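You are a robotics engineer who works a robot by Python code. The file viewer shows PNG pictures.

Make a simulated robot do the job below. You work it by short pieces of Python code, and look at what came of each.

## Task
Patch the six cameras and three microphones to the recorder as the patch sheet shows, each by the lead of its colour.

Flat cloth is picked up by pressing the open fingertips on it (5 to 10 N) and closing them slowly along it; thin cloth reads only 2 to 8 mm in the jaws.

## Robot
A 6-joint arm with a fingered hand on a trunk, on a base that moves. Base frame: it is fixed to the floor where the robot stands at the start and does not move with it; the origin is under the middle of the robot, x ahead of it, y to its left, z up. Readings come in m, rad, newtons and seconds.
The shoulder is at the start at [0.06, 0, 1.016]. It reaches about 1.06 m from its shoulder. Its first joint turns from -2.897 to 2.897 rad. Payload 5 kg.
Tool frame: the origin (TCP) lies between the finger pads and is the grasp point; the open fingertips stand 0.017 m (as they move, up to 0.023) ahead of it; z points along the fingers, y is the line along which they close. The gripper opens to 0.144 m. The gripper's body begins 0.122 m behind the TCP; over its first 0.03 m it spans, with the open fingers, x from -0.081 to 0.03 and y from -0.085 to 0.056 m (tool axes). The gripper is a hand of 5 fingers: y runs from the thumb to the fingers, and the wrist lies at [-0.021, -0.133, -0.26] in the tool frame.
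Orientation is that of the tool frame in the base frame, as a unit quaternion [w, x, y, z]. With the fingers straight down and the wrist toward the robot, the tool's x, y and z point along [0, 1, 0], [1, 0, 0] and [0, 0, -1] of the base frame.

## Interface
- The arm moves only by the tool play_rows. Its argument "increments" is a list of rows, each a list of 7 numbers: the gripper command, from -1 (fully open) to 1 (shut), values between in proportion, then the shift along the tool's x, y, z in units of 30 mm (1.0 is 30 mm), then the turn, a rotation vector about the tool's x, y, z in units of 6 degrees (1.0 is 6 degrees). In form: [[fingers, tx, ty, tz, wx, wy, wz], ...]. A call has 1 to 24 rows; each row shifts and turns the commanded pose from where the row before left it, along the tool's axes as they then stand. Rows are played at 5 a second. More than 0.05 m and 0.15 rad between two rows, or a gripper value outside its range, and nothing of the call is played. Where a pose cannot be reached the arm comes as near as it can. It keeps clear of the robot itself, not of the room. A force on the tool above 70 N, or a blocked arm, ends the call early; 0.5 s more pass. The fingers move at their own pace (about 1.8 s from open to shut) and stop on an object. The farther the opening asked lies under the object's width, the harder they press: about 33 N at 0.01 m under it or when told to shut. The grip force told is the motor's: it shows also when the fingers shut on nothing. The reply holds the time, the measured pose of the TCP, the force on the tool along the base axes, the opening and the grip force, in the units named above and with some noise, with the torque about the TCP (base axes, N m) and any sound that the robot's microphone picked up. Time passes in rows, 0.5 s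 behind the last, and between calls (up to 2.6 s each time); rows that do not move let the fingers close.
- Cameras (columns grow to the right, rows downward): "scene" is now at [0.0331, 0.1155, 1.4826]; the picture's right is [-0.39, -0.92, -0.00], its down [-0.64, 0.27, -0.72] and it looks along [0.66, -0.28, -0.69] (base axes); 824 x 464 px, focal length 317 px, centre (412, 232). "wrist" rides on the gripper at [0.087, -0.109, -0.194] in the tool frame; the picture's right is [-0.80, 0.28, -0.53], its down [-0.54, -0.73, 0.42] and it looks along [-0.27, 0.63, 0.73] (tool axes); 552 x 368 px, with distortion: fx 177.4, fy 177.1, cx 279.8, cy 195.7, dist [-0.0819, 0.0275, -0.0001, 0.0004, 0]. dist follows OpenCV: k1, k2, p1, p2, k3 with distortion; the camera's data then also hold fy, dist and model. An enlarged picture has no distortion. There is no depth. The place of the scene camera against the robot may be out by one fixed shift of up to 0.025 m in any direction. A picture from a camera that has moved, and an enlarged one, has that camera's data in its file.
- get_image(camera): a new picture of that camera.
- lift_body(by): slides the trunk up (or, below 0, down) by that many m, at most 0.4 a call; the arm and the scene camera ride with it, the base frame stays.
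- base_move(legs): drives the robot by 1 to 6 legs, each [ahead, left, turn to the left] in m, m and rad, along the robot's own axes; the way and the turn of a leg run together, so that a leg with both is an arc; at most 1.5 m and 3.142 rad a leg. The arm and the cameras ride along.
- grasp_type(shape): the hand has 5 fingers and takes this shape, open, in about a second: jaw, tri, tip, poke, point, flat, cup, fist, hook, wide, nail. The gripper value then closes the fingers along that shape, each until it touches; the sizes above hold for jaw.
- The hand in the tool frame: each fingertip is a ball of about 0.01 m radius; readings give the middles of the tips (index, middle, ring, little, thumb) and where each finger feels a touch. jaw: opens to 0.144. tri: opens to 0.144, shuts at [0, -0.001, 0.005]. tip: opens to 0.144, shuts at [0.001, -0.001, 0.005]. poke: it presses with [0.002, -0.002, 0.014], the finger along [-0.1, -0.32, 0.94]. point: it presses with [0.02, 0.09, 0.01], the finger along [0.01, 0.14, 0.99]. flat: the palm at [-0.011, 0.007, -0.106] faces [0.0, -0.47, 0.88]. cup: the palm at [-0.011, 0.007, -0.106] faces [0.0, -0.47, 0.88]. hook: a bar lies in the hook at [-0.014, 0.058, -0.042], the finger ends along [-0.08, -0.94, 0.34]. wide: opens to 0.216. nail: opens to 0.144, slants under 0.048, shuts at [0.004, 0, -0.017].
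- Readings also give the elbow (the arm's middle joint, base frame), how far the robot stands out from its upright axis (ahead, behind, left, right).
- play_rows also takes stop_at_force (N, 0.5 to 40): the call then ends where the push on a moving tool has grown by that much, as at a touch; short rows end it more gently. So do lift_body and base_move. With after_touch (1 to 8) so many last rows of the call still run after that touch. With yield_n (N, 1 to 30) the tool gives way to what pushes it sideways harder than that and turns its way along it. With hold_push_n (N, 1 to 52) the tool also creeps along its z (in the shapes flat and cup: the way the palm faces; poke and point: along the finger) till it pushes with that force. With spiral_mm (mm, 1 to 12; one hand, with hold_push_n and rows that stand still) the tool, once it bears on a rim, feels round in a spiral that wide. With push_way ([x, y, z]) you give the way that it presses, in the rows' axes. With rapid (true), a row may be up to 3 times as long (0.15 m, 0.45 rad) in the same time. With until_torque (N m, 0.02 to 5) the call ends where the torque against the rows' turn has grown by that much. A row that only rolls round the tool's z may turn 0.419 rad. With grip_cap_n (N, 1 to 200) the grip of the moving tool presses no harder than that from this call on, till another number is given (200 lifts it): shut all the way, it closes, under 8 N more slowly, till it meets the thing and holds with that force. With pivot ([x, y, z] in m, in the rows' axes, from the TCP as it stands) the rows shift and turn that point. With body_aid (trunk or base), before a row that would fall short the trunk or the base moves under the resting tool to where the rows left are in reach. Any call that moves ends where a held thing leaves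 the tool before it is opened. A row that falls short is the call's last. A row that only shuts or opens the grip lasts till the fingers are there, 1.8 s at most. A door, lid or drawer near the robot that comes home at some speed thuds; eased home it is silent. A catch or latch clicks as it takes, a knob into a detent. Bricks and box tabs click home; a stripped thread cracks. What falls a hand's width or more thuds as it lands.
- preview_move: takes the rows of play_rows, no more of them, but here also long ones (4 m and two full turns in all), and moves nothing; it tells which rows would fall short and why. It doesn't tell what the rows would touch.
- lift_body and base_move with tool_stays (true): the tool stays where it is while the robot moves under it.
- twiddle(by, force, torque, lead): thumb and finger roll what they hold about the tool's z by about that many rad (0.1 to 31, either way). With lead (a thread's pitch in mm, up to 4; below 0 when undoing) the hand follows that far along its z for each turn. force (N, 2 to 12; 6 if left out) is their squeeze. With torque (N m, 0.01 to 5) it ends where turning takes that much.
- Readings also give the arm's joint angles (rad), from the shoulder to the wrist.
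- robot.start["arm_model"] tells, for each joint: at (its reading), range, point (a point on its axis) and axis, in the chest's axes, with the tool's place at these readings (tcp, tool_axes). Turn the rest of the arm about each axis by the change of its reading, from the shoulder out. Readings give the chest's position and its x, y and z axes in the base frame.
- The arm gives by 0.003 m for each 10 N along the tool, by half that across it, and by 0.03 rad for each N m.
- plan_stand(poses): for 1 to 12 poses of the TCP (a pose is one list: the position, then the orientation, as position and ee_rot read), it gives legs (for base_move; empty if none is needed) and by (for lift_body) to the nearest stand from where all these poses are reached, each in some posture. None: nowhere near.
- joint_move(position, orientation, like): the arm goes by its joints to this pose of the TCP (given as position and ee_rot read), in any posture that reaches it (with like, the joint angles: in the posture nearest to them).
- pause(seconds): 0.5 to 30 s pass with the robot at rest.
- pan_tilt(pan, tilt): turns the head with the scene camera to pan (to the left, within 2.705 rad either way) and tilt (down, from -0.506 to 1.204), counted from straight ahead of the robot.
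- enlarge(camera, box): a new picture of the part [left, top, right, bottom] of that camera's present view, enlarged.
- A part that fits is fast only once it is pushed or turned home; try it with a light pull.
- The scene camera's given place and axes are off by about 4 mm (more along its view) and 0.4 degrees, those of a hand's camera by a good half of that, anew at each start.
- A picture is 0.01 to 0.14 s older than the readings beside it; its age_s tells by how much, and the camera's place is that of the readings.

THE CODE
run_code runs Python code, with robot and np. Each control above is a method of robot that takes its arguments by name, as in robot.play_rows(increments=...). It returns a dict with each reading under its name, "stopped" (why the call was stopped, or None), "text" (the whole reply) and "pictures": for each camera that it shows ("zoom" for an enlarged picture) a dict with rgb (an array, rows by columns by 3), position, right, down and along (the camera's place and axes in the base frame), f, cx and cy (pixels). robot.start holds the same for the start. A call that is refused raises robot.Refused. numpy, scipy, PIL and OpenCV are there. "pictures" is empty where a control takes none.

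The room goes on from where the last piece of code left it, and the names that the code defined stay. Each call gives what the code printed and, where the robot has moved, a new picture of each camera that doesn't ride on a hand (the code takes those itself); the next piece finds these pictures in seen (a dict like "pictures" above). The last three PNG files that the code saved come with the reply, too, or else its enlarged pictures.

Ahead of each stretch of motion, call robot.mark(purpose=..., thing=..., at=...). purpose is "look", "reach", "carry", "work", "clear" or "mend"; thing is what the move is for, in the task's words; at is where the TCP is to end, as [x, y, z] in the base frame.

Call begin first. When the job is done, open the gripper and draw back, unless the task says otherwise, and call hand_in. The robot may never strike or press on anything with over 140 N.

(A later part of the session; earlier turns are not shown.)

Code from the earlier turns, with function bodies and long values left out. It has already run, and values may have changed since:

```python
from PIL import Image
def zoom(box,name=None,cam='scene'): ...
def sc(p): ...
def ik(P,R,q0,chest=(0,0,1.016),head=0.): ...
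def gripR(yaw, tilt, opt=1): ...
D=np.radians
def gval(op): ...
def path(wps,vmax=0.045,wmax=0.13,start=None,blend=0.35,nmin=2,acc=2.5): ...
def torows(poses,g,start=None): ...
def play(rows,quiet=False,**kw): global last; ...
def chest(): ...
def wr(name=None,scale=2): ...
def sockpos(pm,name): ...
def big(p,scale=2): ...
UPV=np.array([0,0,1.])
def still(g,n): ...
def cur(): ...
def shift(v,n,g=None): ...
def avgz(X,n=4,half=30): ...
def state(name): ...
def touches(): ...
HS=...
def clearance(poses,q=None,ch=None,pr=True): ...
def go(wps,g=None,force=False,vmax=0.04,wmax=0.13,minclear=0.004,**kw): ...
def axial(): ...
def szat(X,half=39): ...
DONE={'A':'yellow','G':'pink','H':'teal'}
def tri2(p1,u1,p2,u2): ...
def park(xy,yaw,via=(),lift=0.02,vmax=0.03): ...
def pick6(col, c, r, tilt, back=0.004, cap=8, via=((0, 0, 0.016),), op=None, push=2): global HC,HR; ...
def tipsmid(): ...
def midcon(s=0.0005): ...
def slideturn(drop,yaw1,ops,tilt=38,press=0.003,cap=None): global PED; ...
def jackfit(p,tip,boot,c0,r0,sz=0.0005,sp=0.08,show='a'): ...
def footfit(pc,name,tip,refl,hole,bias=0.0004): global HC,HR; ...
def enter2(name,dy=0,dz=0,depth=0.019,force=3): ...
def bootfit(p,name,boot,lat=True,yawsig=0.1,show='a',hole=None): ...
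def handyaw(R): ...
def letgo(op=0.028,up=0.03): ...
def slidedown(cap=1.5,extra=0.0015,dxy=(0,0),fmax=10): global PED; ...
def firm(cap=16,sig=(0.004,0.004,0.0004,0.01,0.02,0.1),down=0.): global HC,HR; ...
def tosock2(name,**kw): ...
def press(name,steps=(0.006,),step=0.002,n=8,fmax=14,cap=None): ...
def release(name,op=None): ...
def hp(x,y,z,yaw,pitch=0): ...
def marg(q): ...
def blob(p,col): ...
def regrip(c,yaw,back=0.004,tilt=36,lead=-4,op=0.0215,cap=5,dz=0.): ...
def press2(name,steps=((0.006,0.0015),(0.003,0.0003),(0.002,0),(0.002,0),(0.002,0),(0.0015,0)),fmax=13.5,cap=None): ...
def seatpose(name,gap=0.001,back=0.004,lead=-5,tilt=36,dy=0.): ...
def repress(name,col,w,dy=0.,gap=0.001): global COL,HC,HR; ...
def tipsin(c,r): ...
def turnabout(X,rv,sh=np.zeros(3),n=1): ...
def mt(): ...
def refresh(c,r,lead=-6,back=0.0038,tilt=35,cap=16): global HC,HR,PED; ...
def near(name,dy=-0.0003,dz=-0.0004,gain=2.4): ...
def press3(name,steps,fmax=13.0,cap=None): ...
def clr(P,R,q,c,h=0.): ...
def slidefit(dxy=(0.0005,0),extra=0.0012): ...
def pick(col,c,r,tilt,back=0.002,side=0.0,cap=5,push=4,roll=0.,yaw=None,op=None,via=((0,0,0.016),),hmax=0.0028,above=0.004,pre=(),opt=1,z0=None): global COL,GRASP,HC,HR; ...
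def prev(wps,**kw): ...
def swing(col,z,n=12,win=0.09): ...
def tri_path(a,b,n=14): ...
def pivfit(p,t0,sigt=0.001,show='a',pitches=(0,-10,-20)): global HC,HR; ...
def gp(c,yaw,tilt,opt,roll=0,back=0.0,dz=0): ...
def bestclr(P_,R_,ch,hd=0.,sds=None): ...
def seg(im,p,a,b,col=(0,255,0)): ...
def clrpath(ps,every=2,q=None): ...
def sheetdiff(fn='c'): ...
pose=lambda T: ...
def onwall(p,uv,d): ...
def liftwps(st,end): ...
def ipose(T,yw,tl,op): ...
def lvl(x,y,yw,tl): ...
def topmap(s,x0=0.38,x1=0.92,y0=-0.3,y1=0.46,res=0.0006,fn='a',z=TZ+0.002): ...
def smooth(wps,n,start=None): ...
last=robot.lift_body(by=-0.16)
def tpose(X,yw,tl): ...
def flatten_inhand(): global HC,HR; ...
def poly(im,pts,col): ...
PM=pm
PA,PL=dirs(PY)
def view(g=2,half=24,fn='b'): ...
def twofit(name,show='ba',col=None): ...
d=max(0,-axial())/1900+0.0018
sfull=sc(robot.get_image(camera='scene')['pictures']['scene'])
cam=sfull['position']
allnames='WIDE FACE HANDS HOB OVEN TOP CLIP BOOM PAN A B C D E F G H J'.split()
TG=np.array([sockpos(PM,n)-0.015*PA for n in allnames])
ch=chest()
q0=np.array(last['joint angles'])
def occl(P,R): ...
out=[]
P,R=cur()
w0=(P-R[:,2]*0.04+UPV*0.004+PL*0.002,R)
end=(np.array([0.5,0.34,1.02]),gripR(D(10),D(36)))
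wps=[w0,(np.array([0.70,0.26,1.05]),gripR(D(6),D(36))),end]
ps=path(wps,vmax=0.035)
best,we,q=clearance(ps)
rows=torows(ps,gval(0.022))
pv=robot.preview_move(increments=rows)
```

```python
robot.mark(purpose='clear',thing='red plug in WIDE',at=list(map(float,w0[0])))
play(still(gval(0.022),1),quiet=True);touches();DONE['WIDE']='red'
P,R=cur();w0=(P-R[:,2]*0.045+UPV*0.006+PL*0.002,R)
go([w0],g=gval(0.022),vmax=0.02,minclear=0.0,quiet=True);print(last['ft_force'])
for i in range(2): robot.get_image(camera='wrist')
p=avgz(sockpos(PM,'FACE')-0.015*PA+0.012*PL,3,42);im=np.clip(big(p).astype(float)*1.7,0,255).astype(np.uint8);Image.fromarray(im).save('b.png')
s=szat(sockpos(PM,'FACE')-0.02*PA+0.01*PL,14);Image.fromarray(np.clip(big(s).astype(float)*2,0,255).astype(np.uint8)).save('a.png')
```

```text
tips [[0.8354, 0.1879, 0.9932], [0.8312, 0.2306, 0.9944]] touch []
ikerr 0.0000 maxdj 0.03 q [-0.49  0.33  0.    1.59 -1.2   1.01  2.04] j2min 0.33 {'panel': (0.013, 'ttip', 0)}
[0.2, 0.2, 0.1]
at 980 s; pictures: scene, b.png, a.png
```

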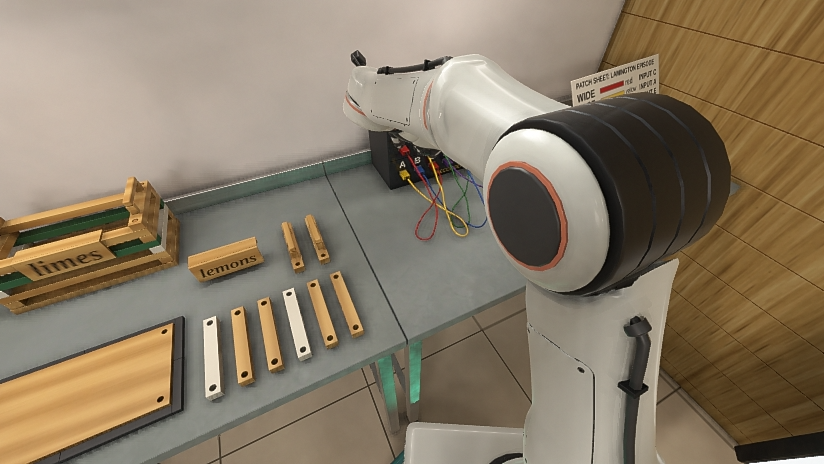

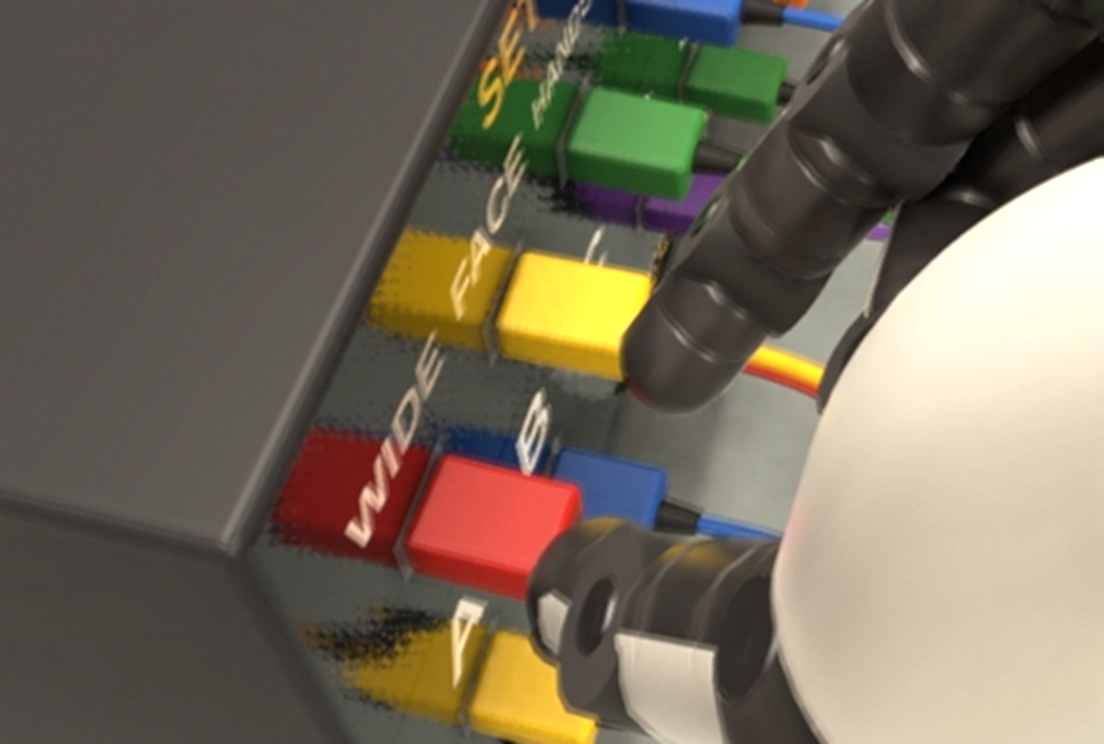

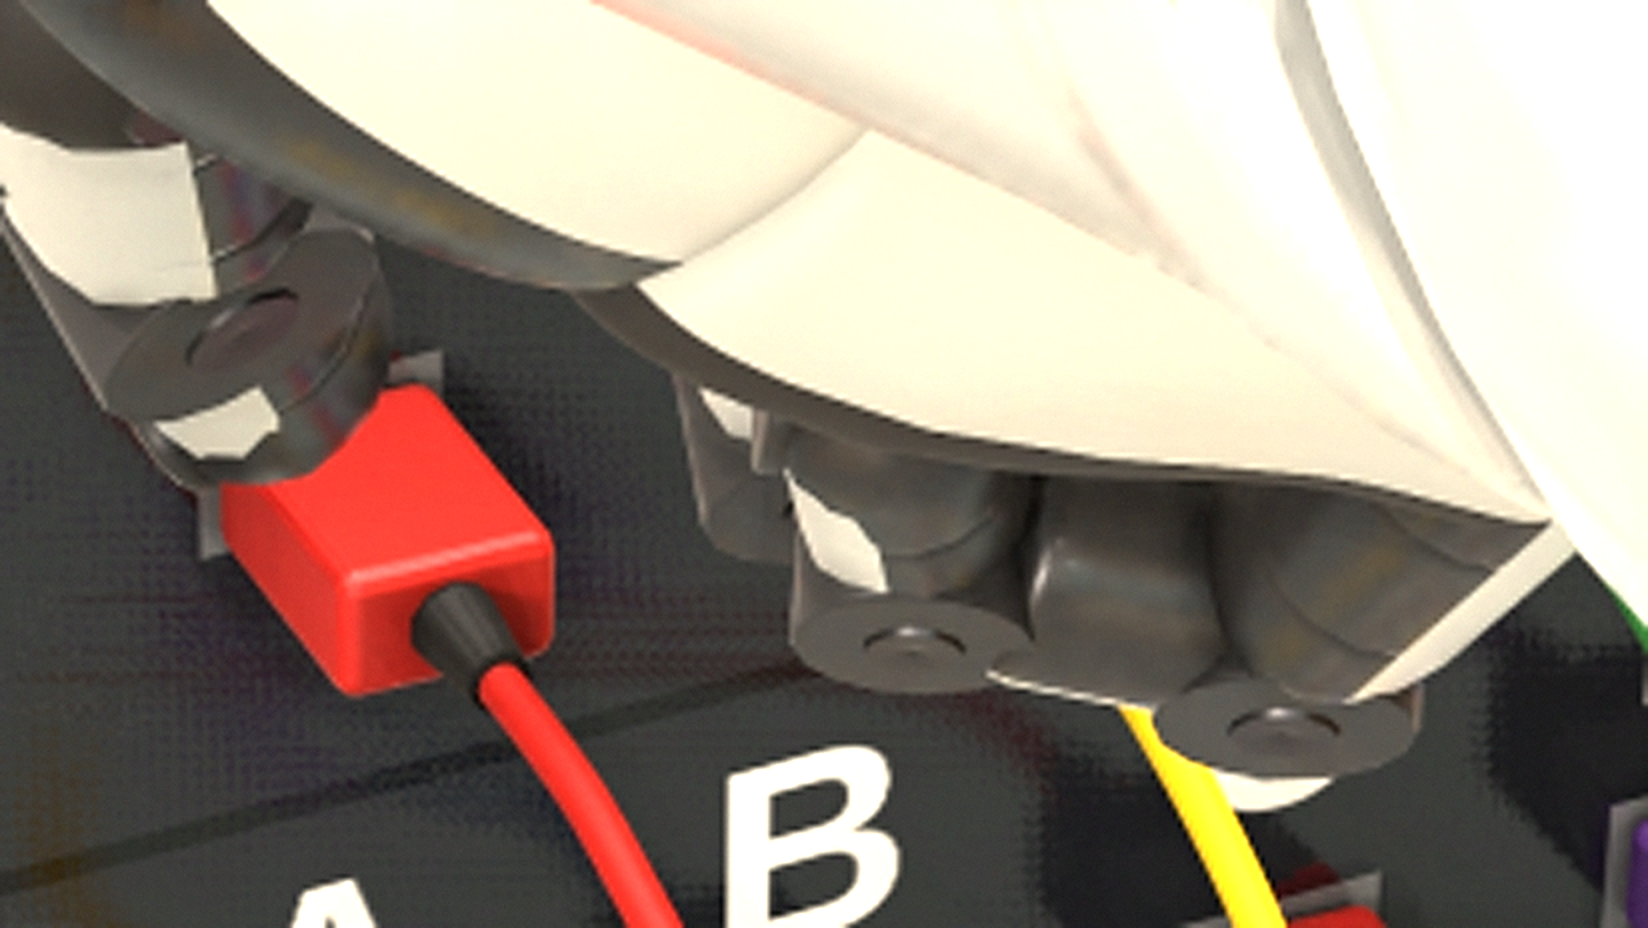

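```python
p=avgz(sockpos(PM,'OVEN')-0.015*PA-0.03*UPV,3,40);im=np.clip(big(p).astype(float)*1.7,0,255).astype(np.uint8);Image.fromarray(im).save('c.png')
wps=[(np.array([0.70,0.26,1.055]),gripR(D(6),D(36))),end]
ps=path(wps,vmax=0.035);best,we,q=clearance(ps)
rows=torows(ps,gval(0.022))
for i,r_ in enumerate(rows):
    if i>=2: r_[0]=float(np.interp(i,[1,len(rows)-2],[gval(0.022),-1]))
robot.mark(purpose='clear',thing='hand away from the patched leads',at=list(map(float,end[0])))
r_=play(rows)
s=szat(sockpos(PM,'OVEN')-0.05*PA-0.05*UPV,62);Image.fromarray(np.clip(big(s).astype(float)*1.5,0,255).astype(np.uint8)).save('a.png')
wr();p=avgz(sockpos(PM,'OVEN')-0.03*PA-0.04*UPV,3,70);Image.fromarray(np.clip(big(p).astype(float)*1.5,0,255).astype(np.uint8)).save('b.png')
```

```text
ikerr 0.0000 maxdj 0.09 q [-0.98 -0.44  0.    2.45 -1.33  1.29  2.27] j2min -0.44 {'panel': (0.048, 'ttip', 0)}
t 983.7 | position [0.5, 0.3405, 1.0187] | ee_rot [-0.028, 0.947, 0.079, 0.31] | ft_force [0.2, -1.3, -0.9] | ft_torque [0.0, 0.01, 0.0] | opening 0.1311 | finger_force 0.0 | joint angles [-0.977, -0.433, 0.0, 2.442, -1.332, 1.281, 2.285]
   > joints allow a turn about the tool's z of: [2.618, -0.175]
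   tips [-0.0002, 0.081, 0.004] [-0.0003, -0.0823, 0.0029] stopped: None
at 989 s; pictures: scene, c.png, a.png, b.png
```

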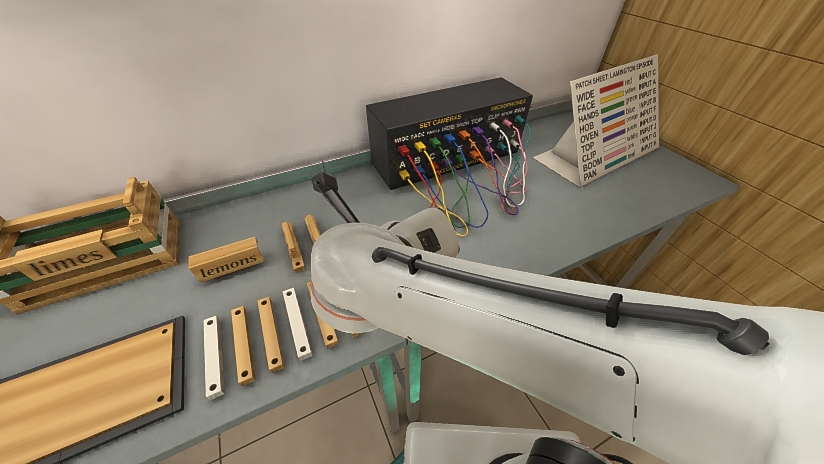

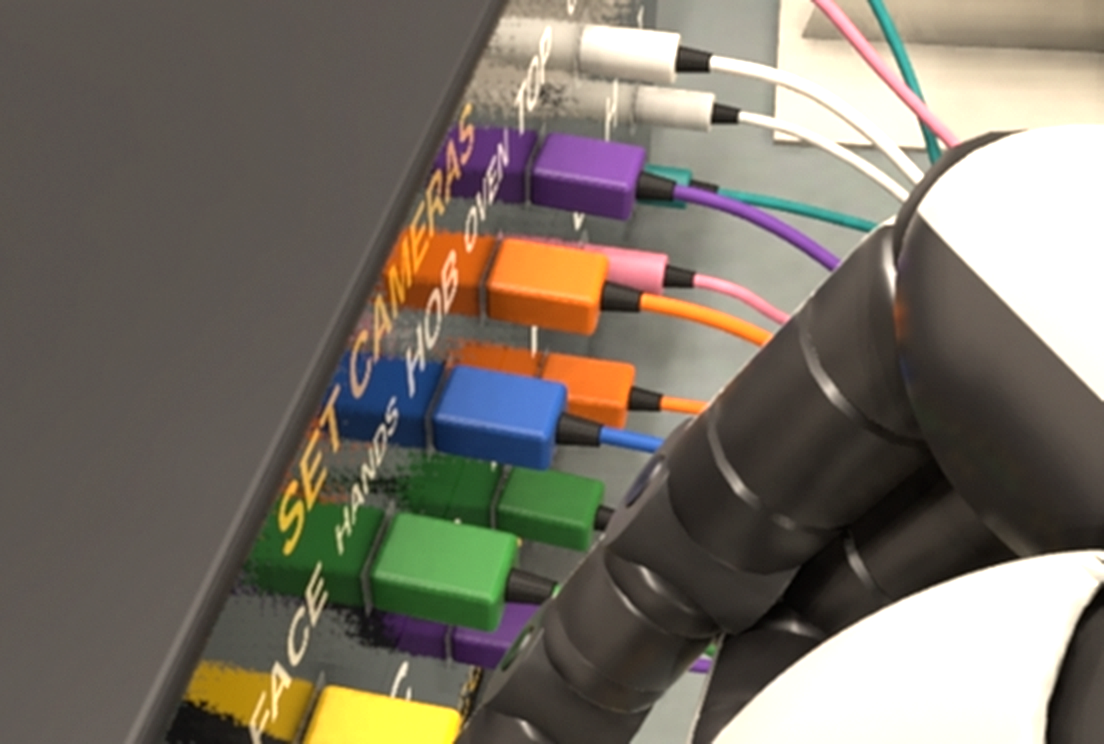

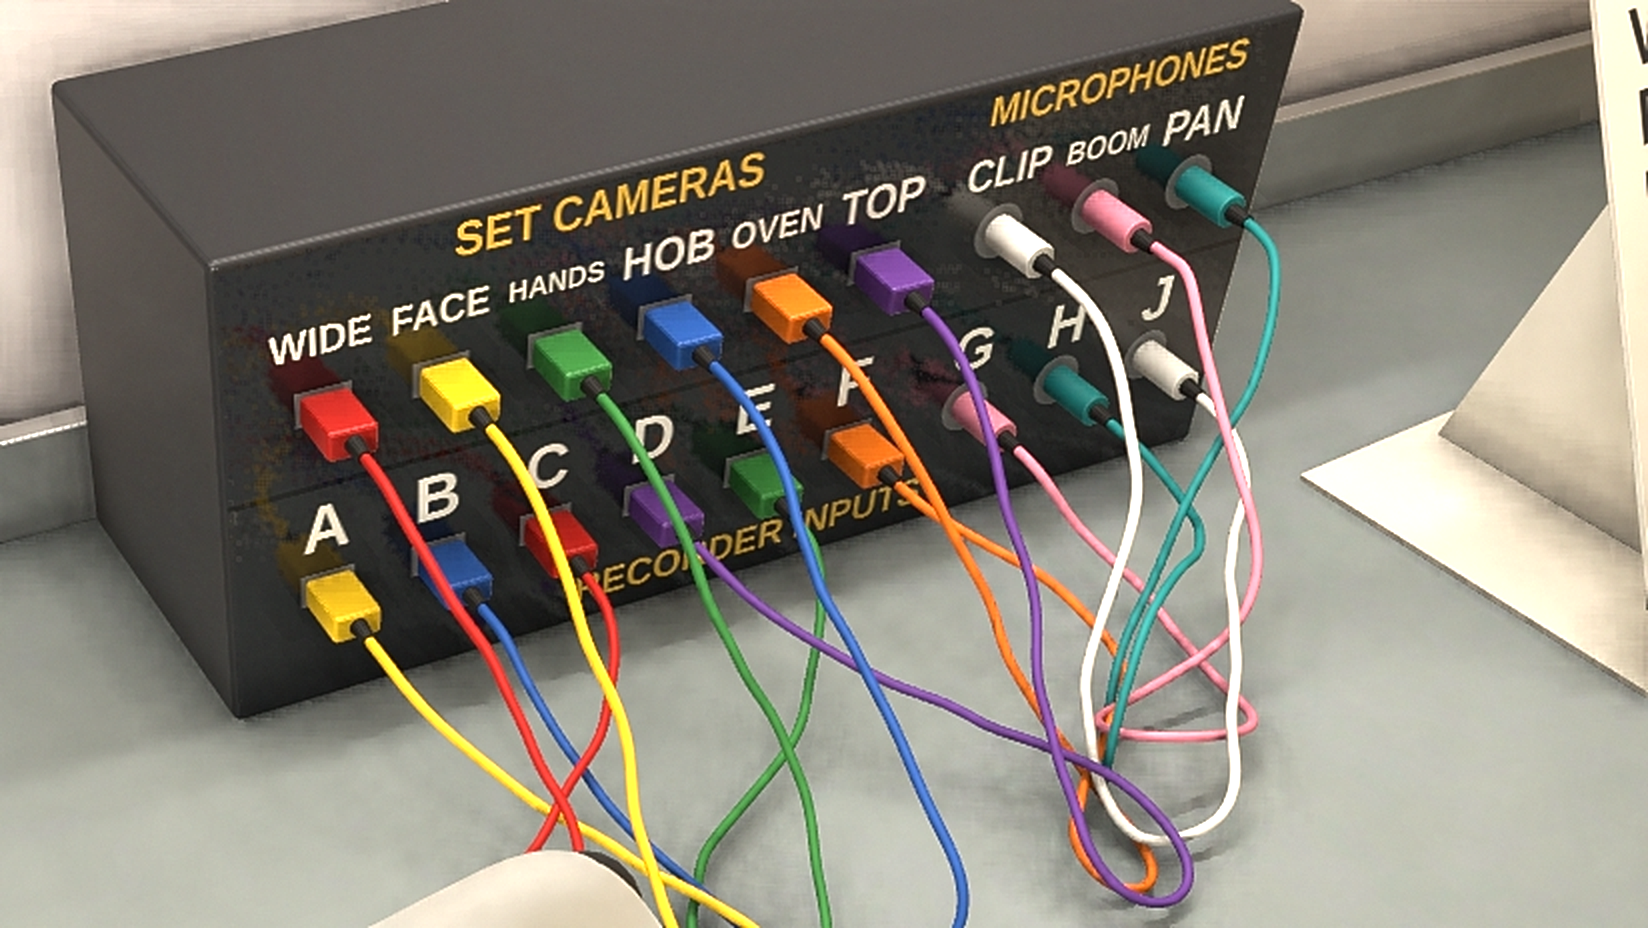

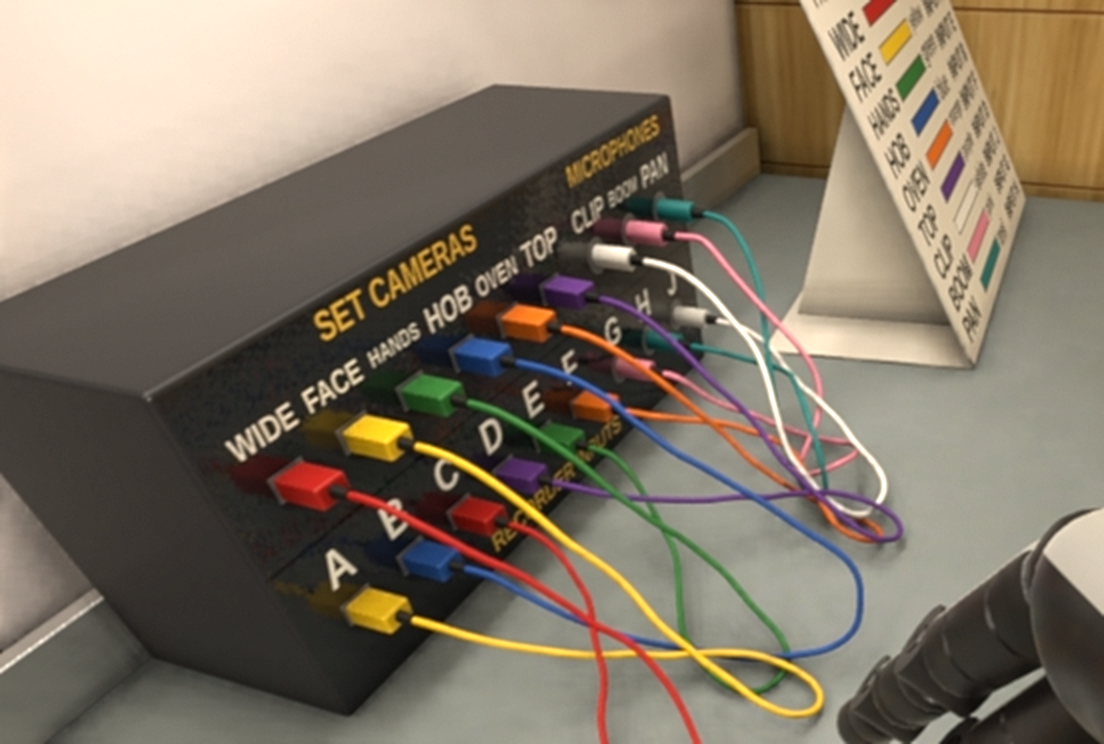

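```python
z=zoom([520,50,760,190]);Image.fromarray(big(z,1.5)).save('c.png')
tiles=[]
for n in (('WIDE','FACE','HANDS'),('HOB','OVEN','TOP'),('CLIP','BOOM','PAN'),('A','B','C'),('D','E','F'),('G','H','J')):
    X=np.mean([sockpos(PM,k) for k in n],0)-0.012*PA
    s=szat(X,19);im=np.clip(s['rgb'].astype(float)*1.7,0,255).astype(np.uint8);tiles.append(im)
Image.fromarray(np.vstack([np.hstack([tiles[0],tiles[1]]),np.hstack([tiles[3],tiles[4]])])).save('a.png')
Image.fromarray(np.vstack([tiles[2],tiles[5]])).resize((1236,1392),Image.LANCZOS).save('b.png')
print(DONE)
```

```text
{'A': 'yellow', 'G': 'pink', 'H': 'teal', 'J': 'white', 'PAN': 'teal', 'F': 'orange', 'CLIP': 'white', 'BOOM': 'pink', 'D': 'purple', 'E': 'green', 'OVEN': 'orange', 'TOP': 'purple', 'B': 'blue', 'C': 'red', 'HANDS': 'green', 'HOB': 'blue', 'WIDE': 'red', 'FACE': 'yellow'}
at 999 s; pictures: c.png, a.png, b.png
```

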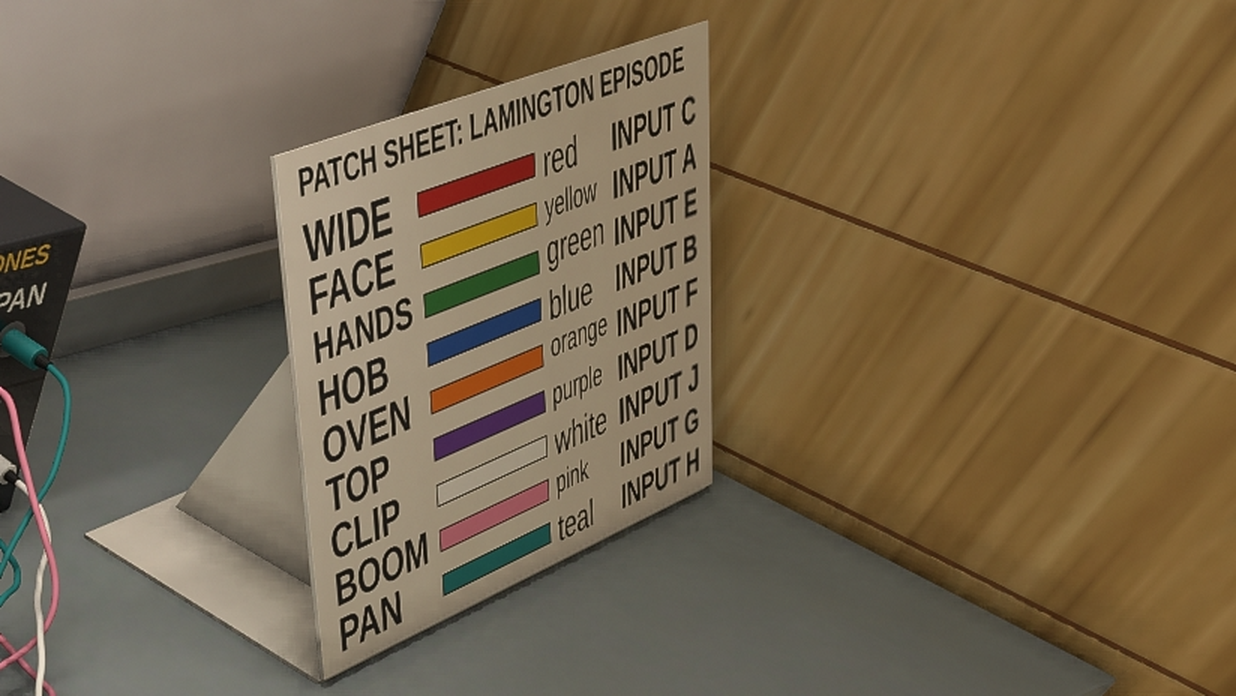

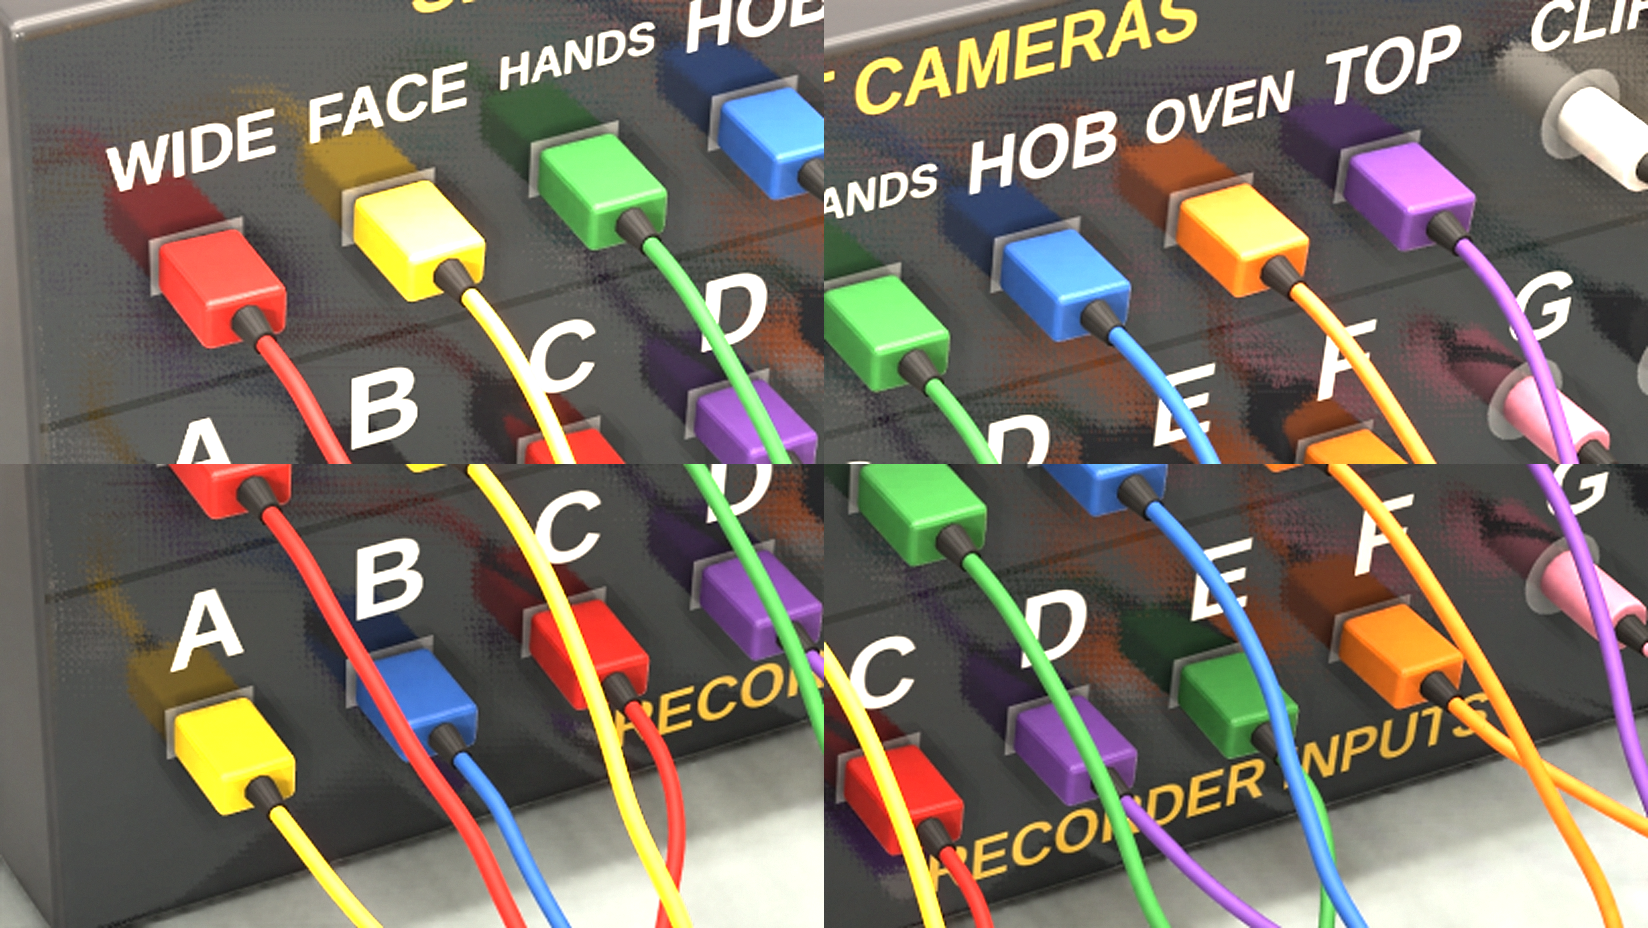

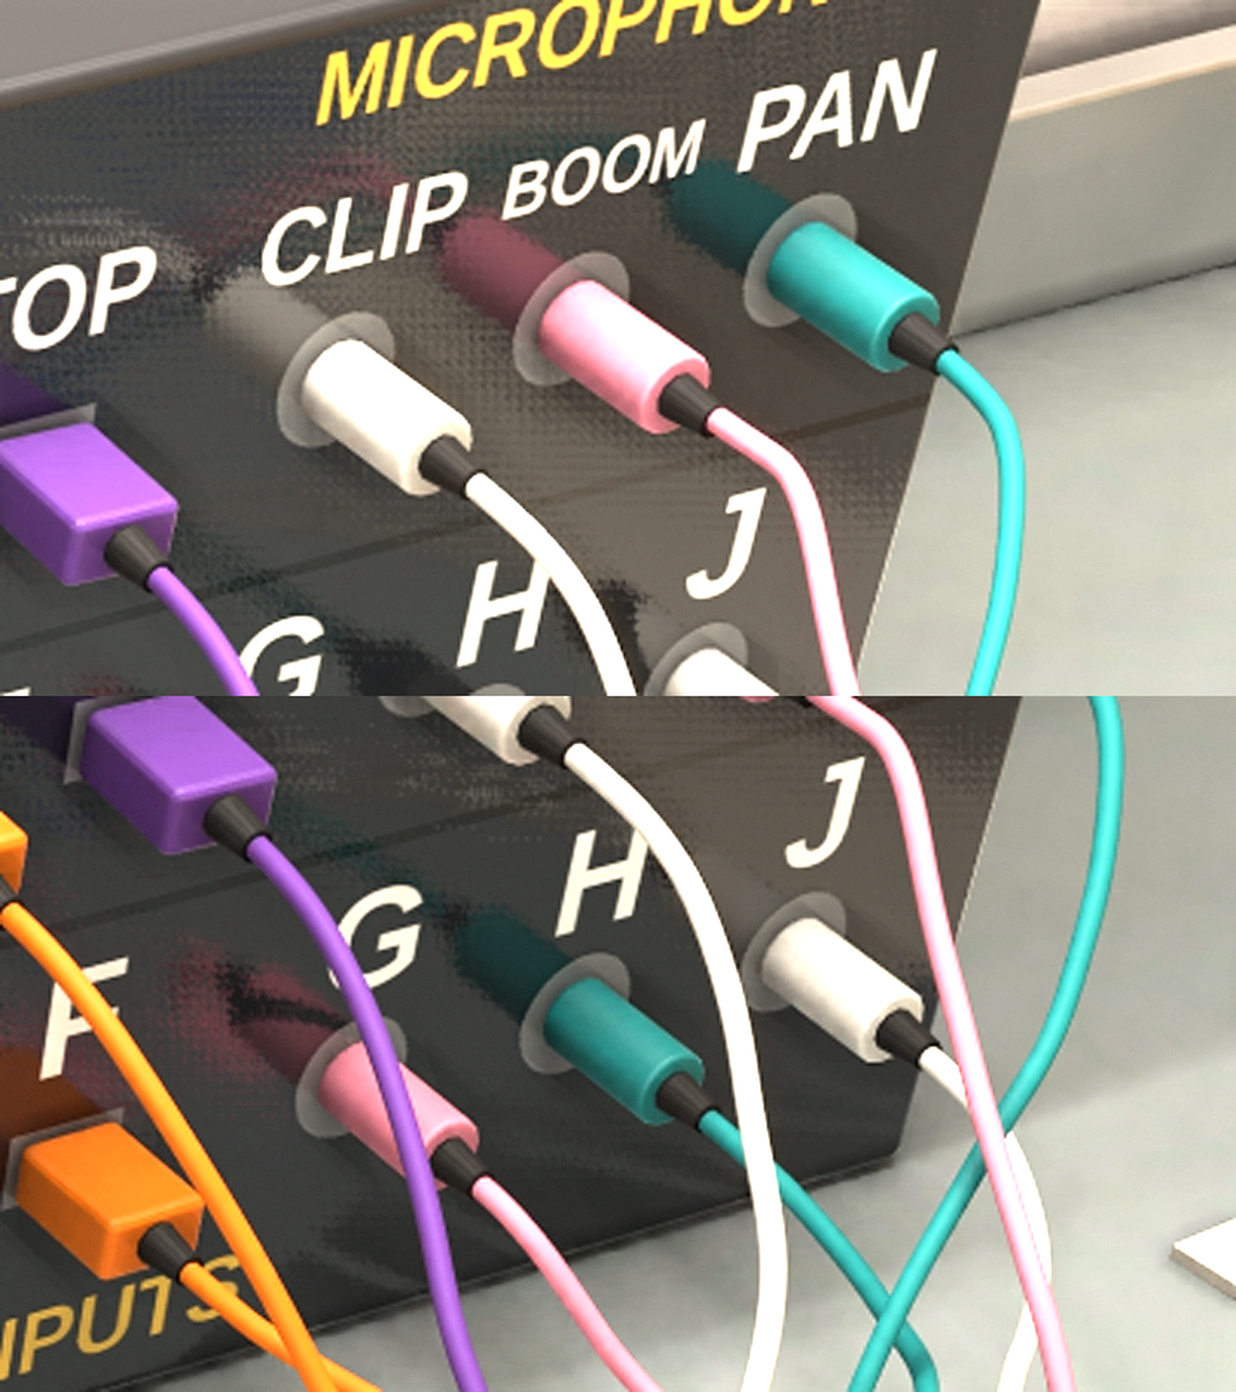

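Request:
hand_in()

```text
Handed in.
```

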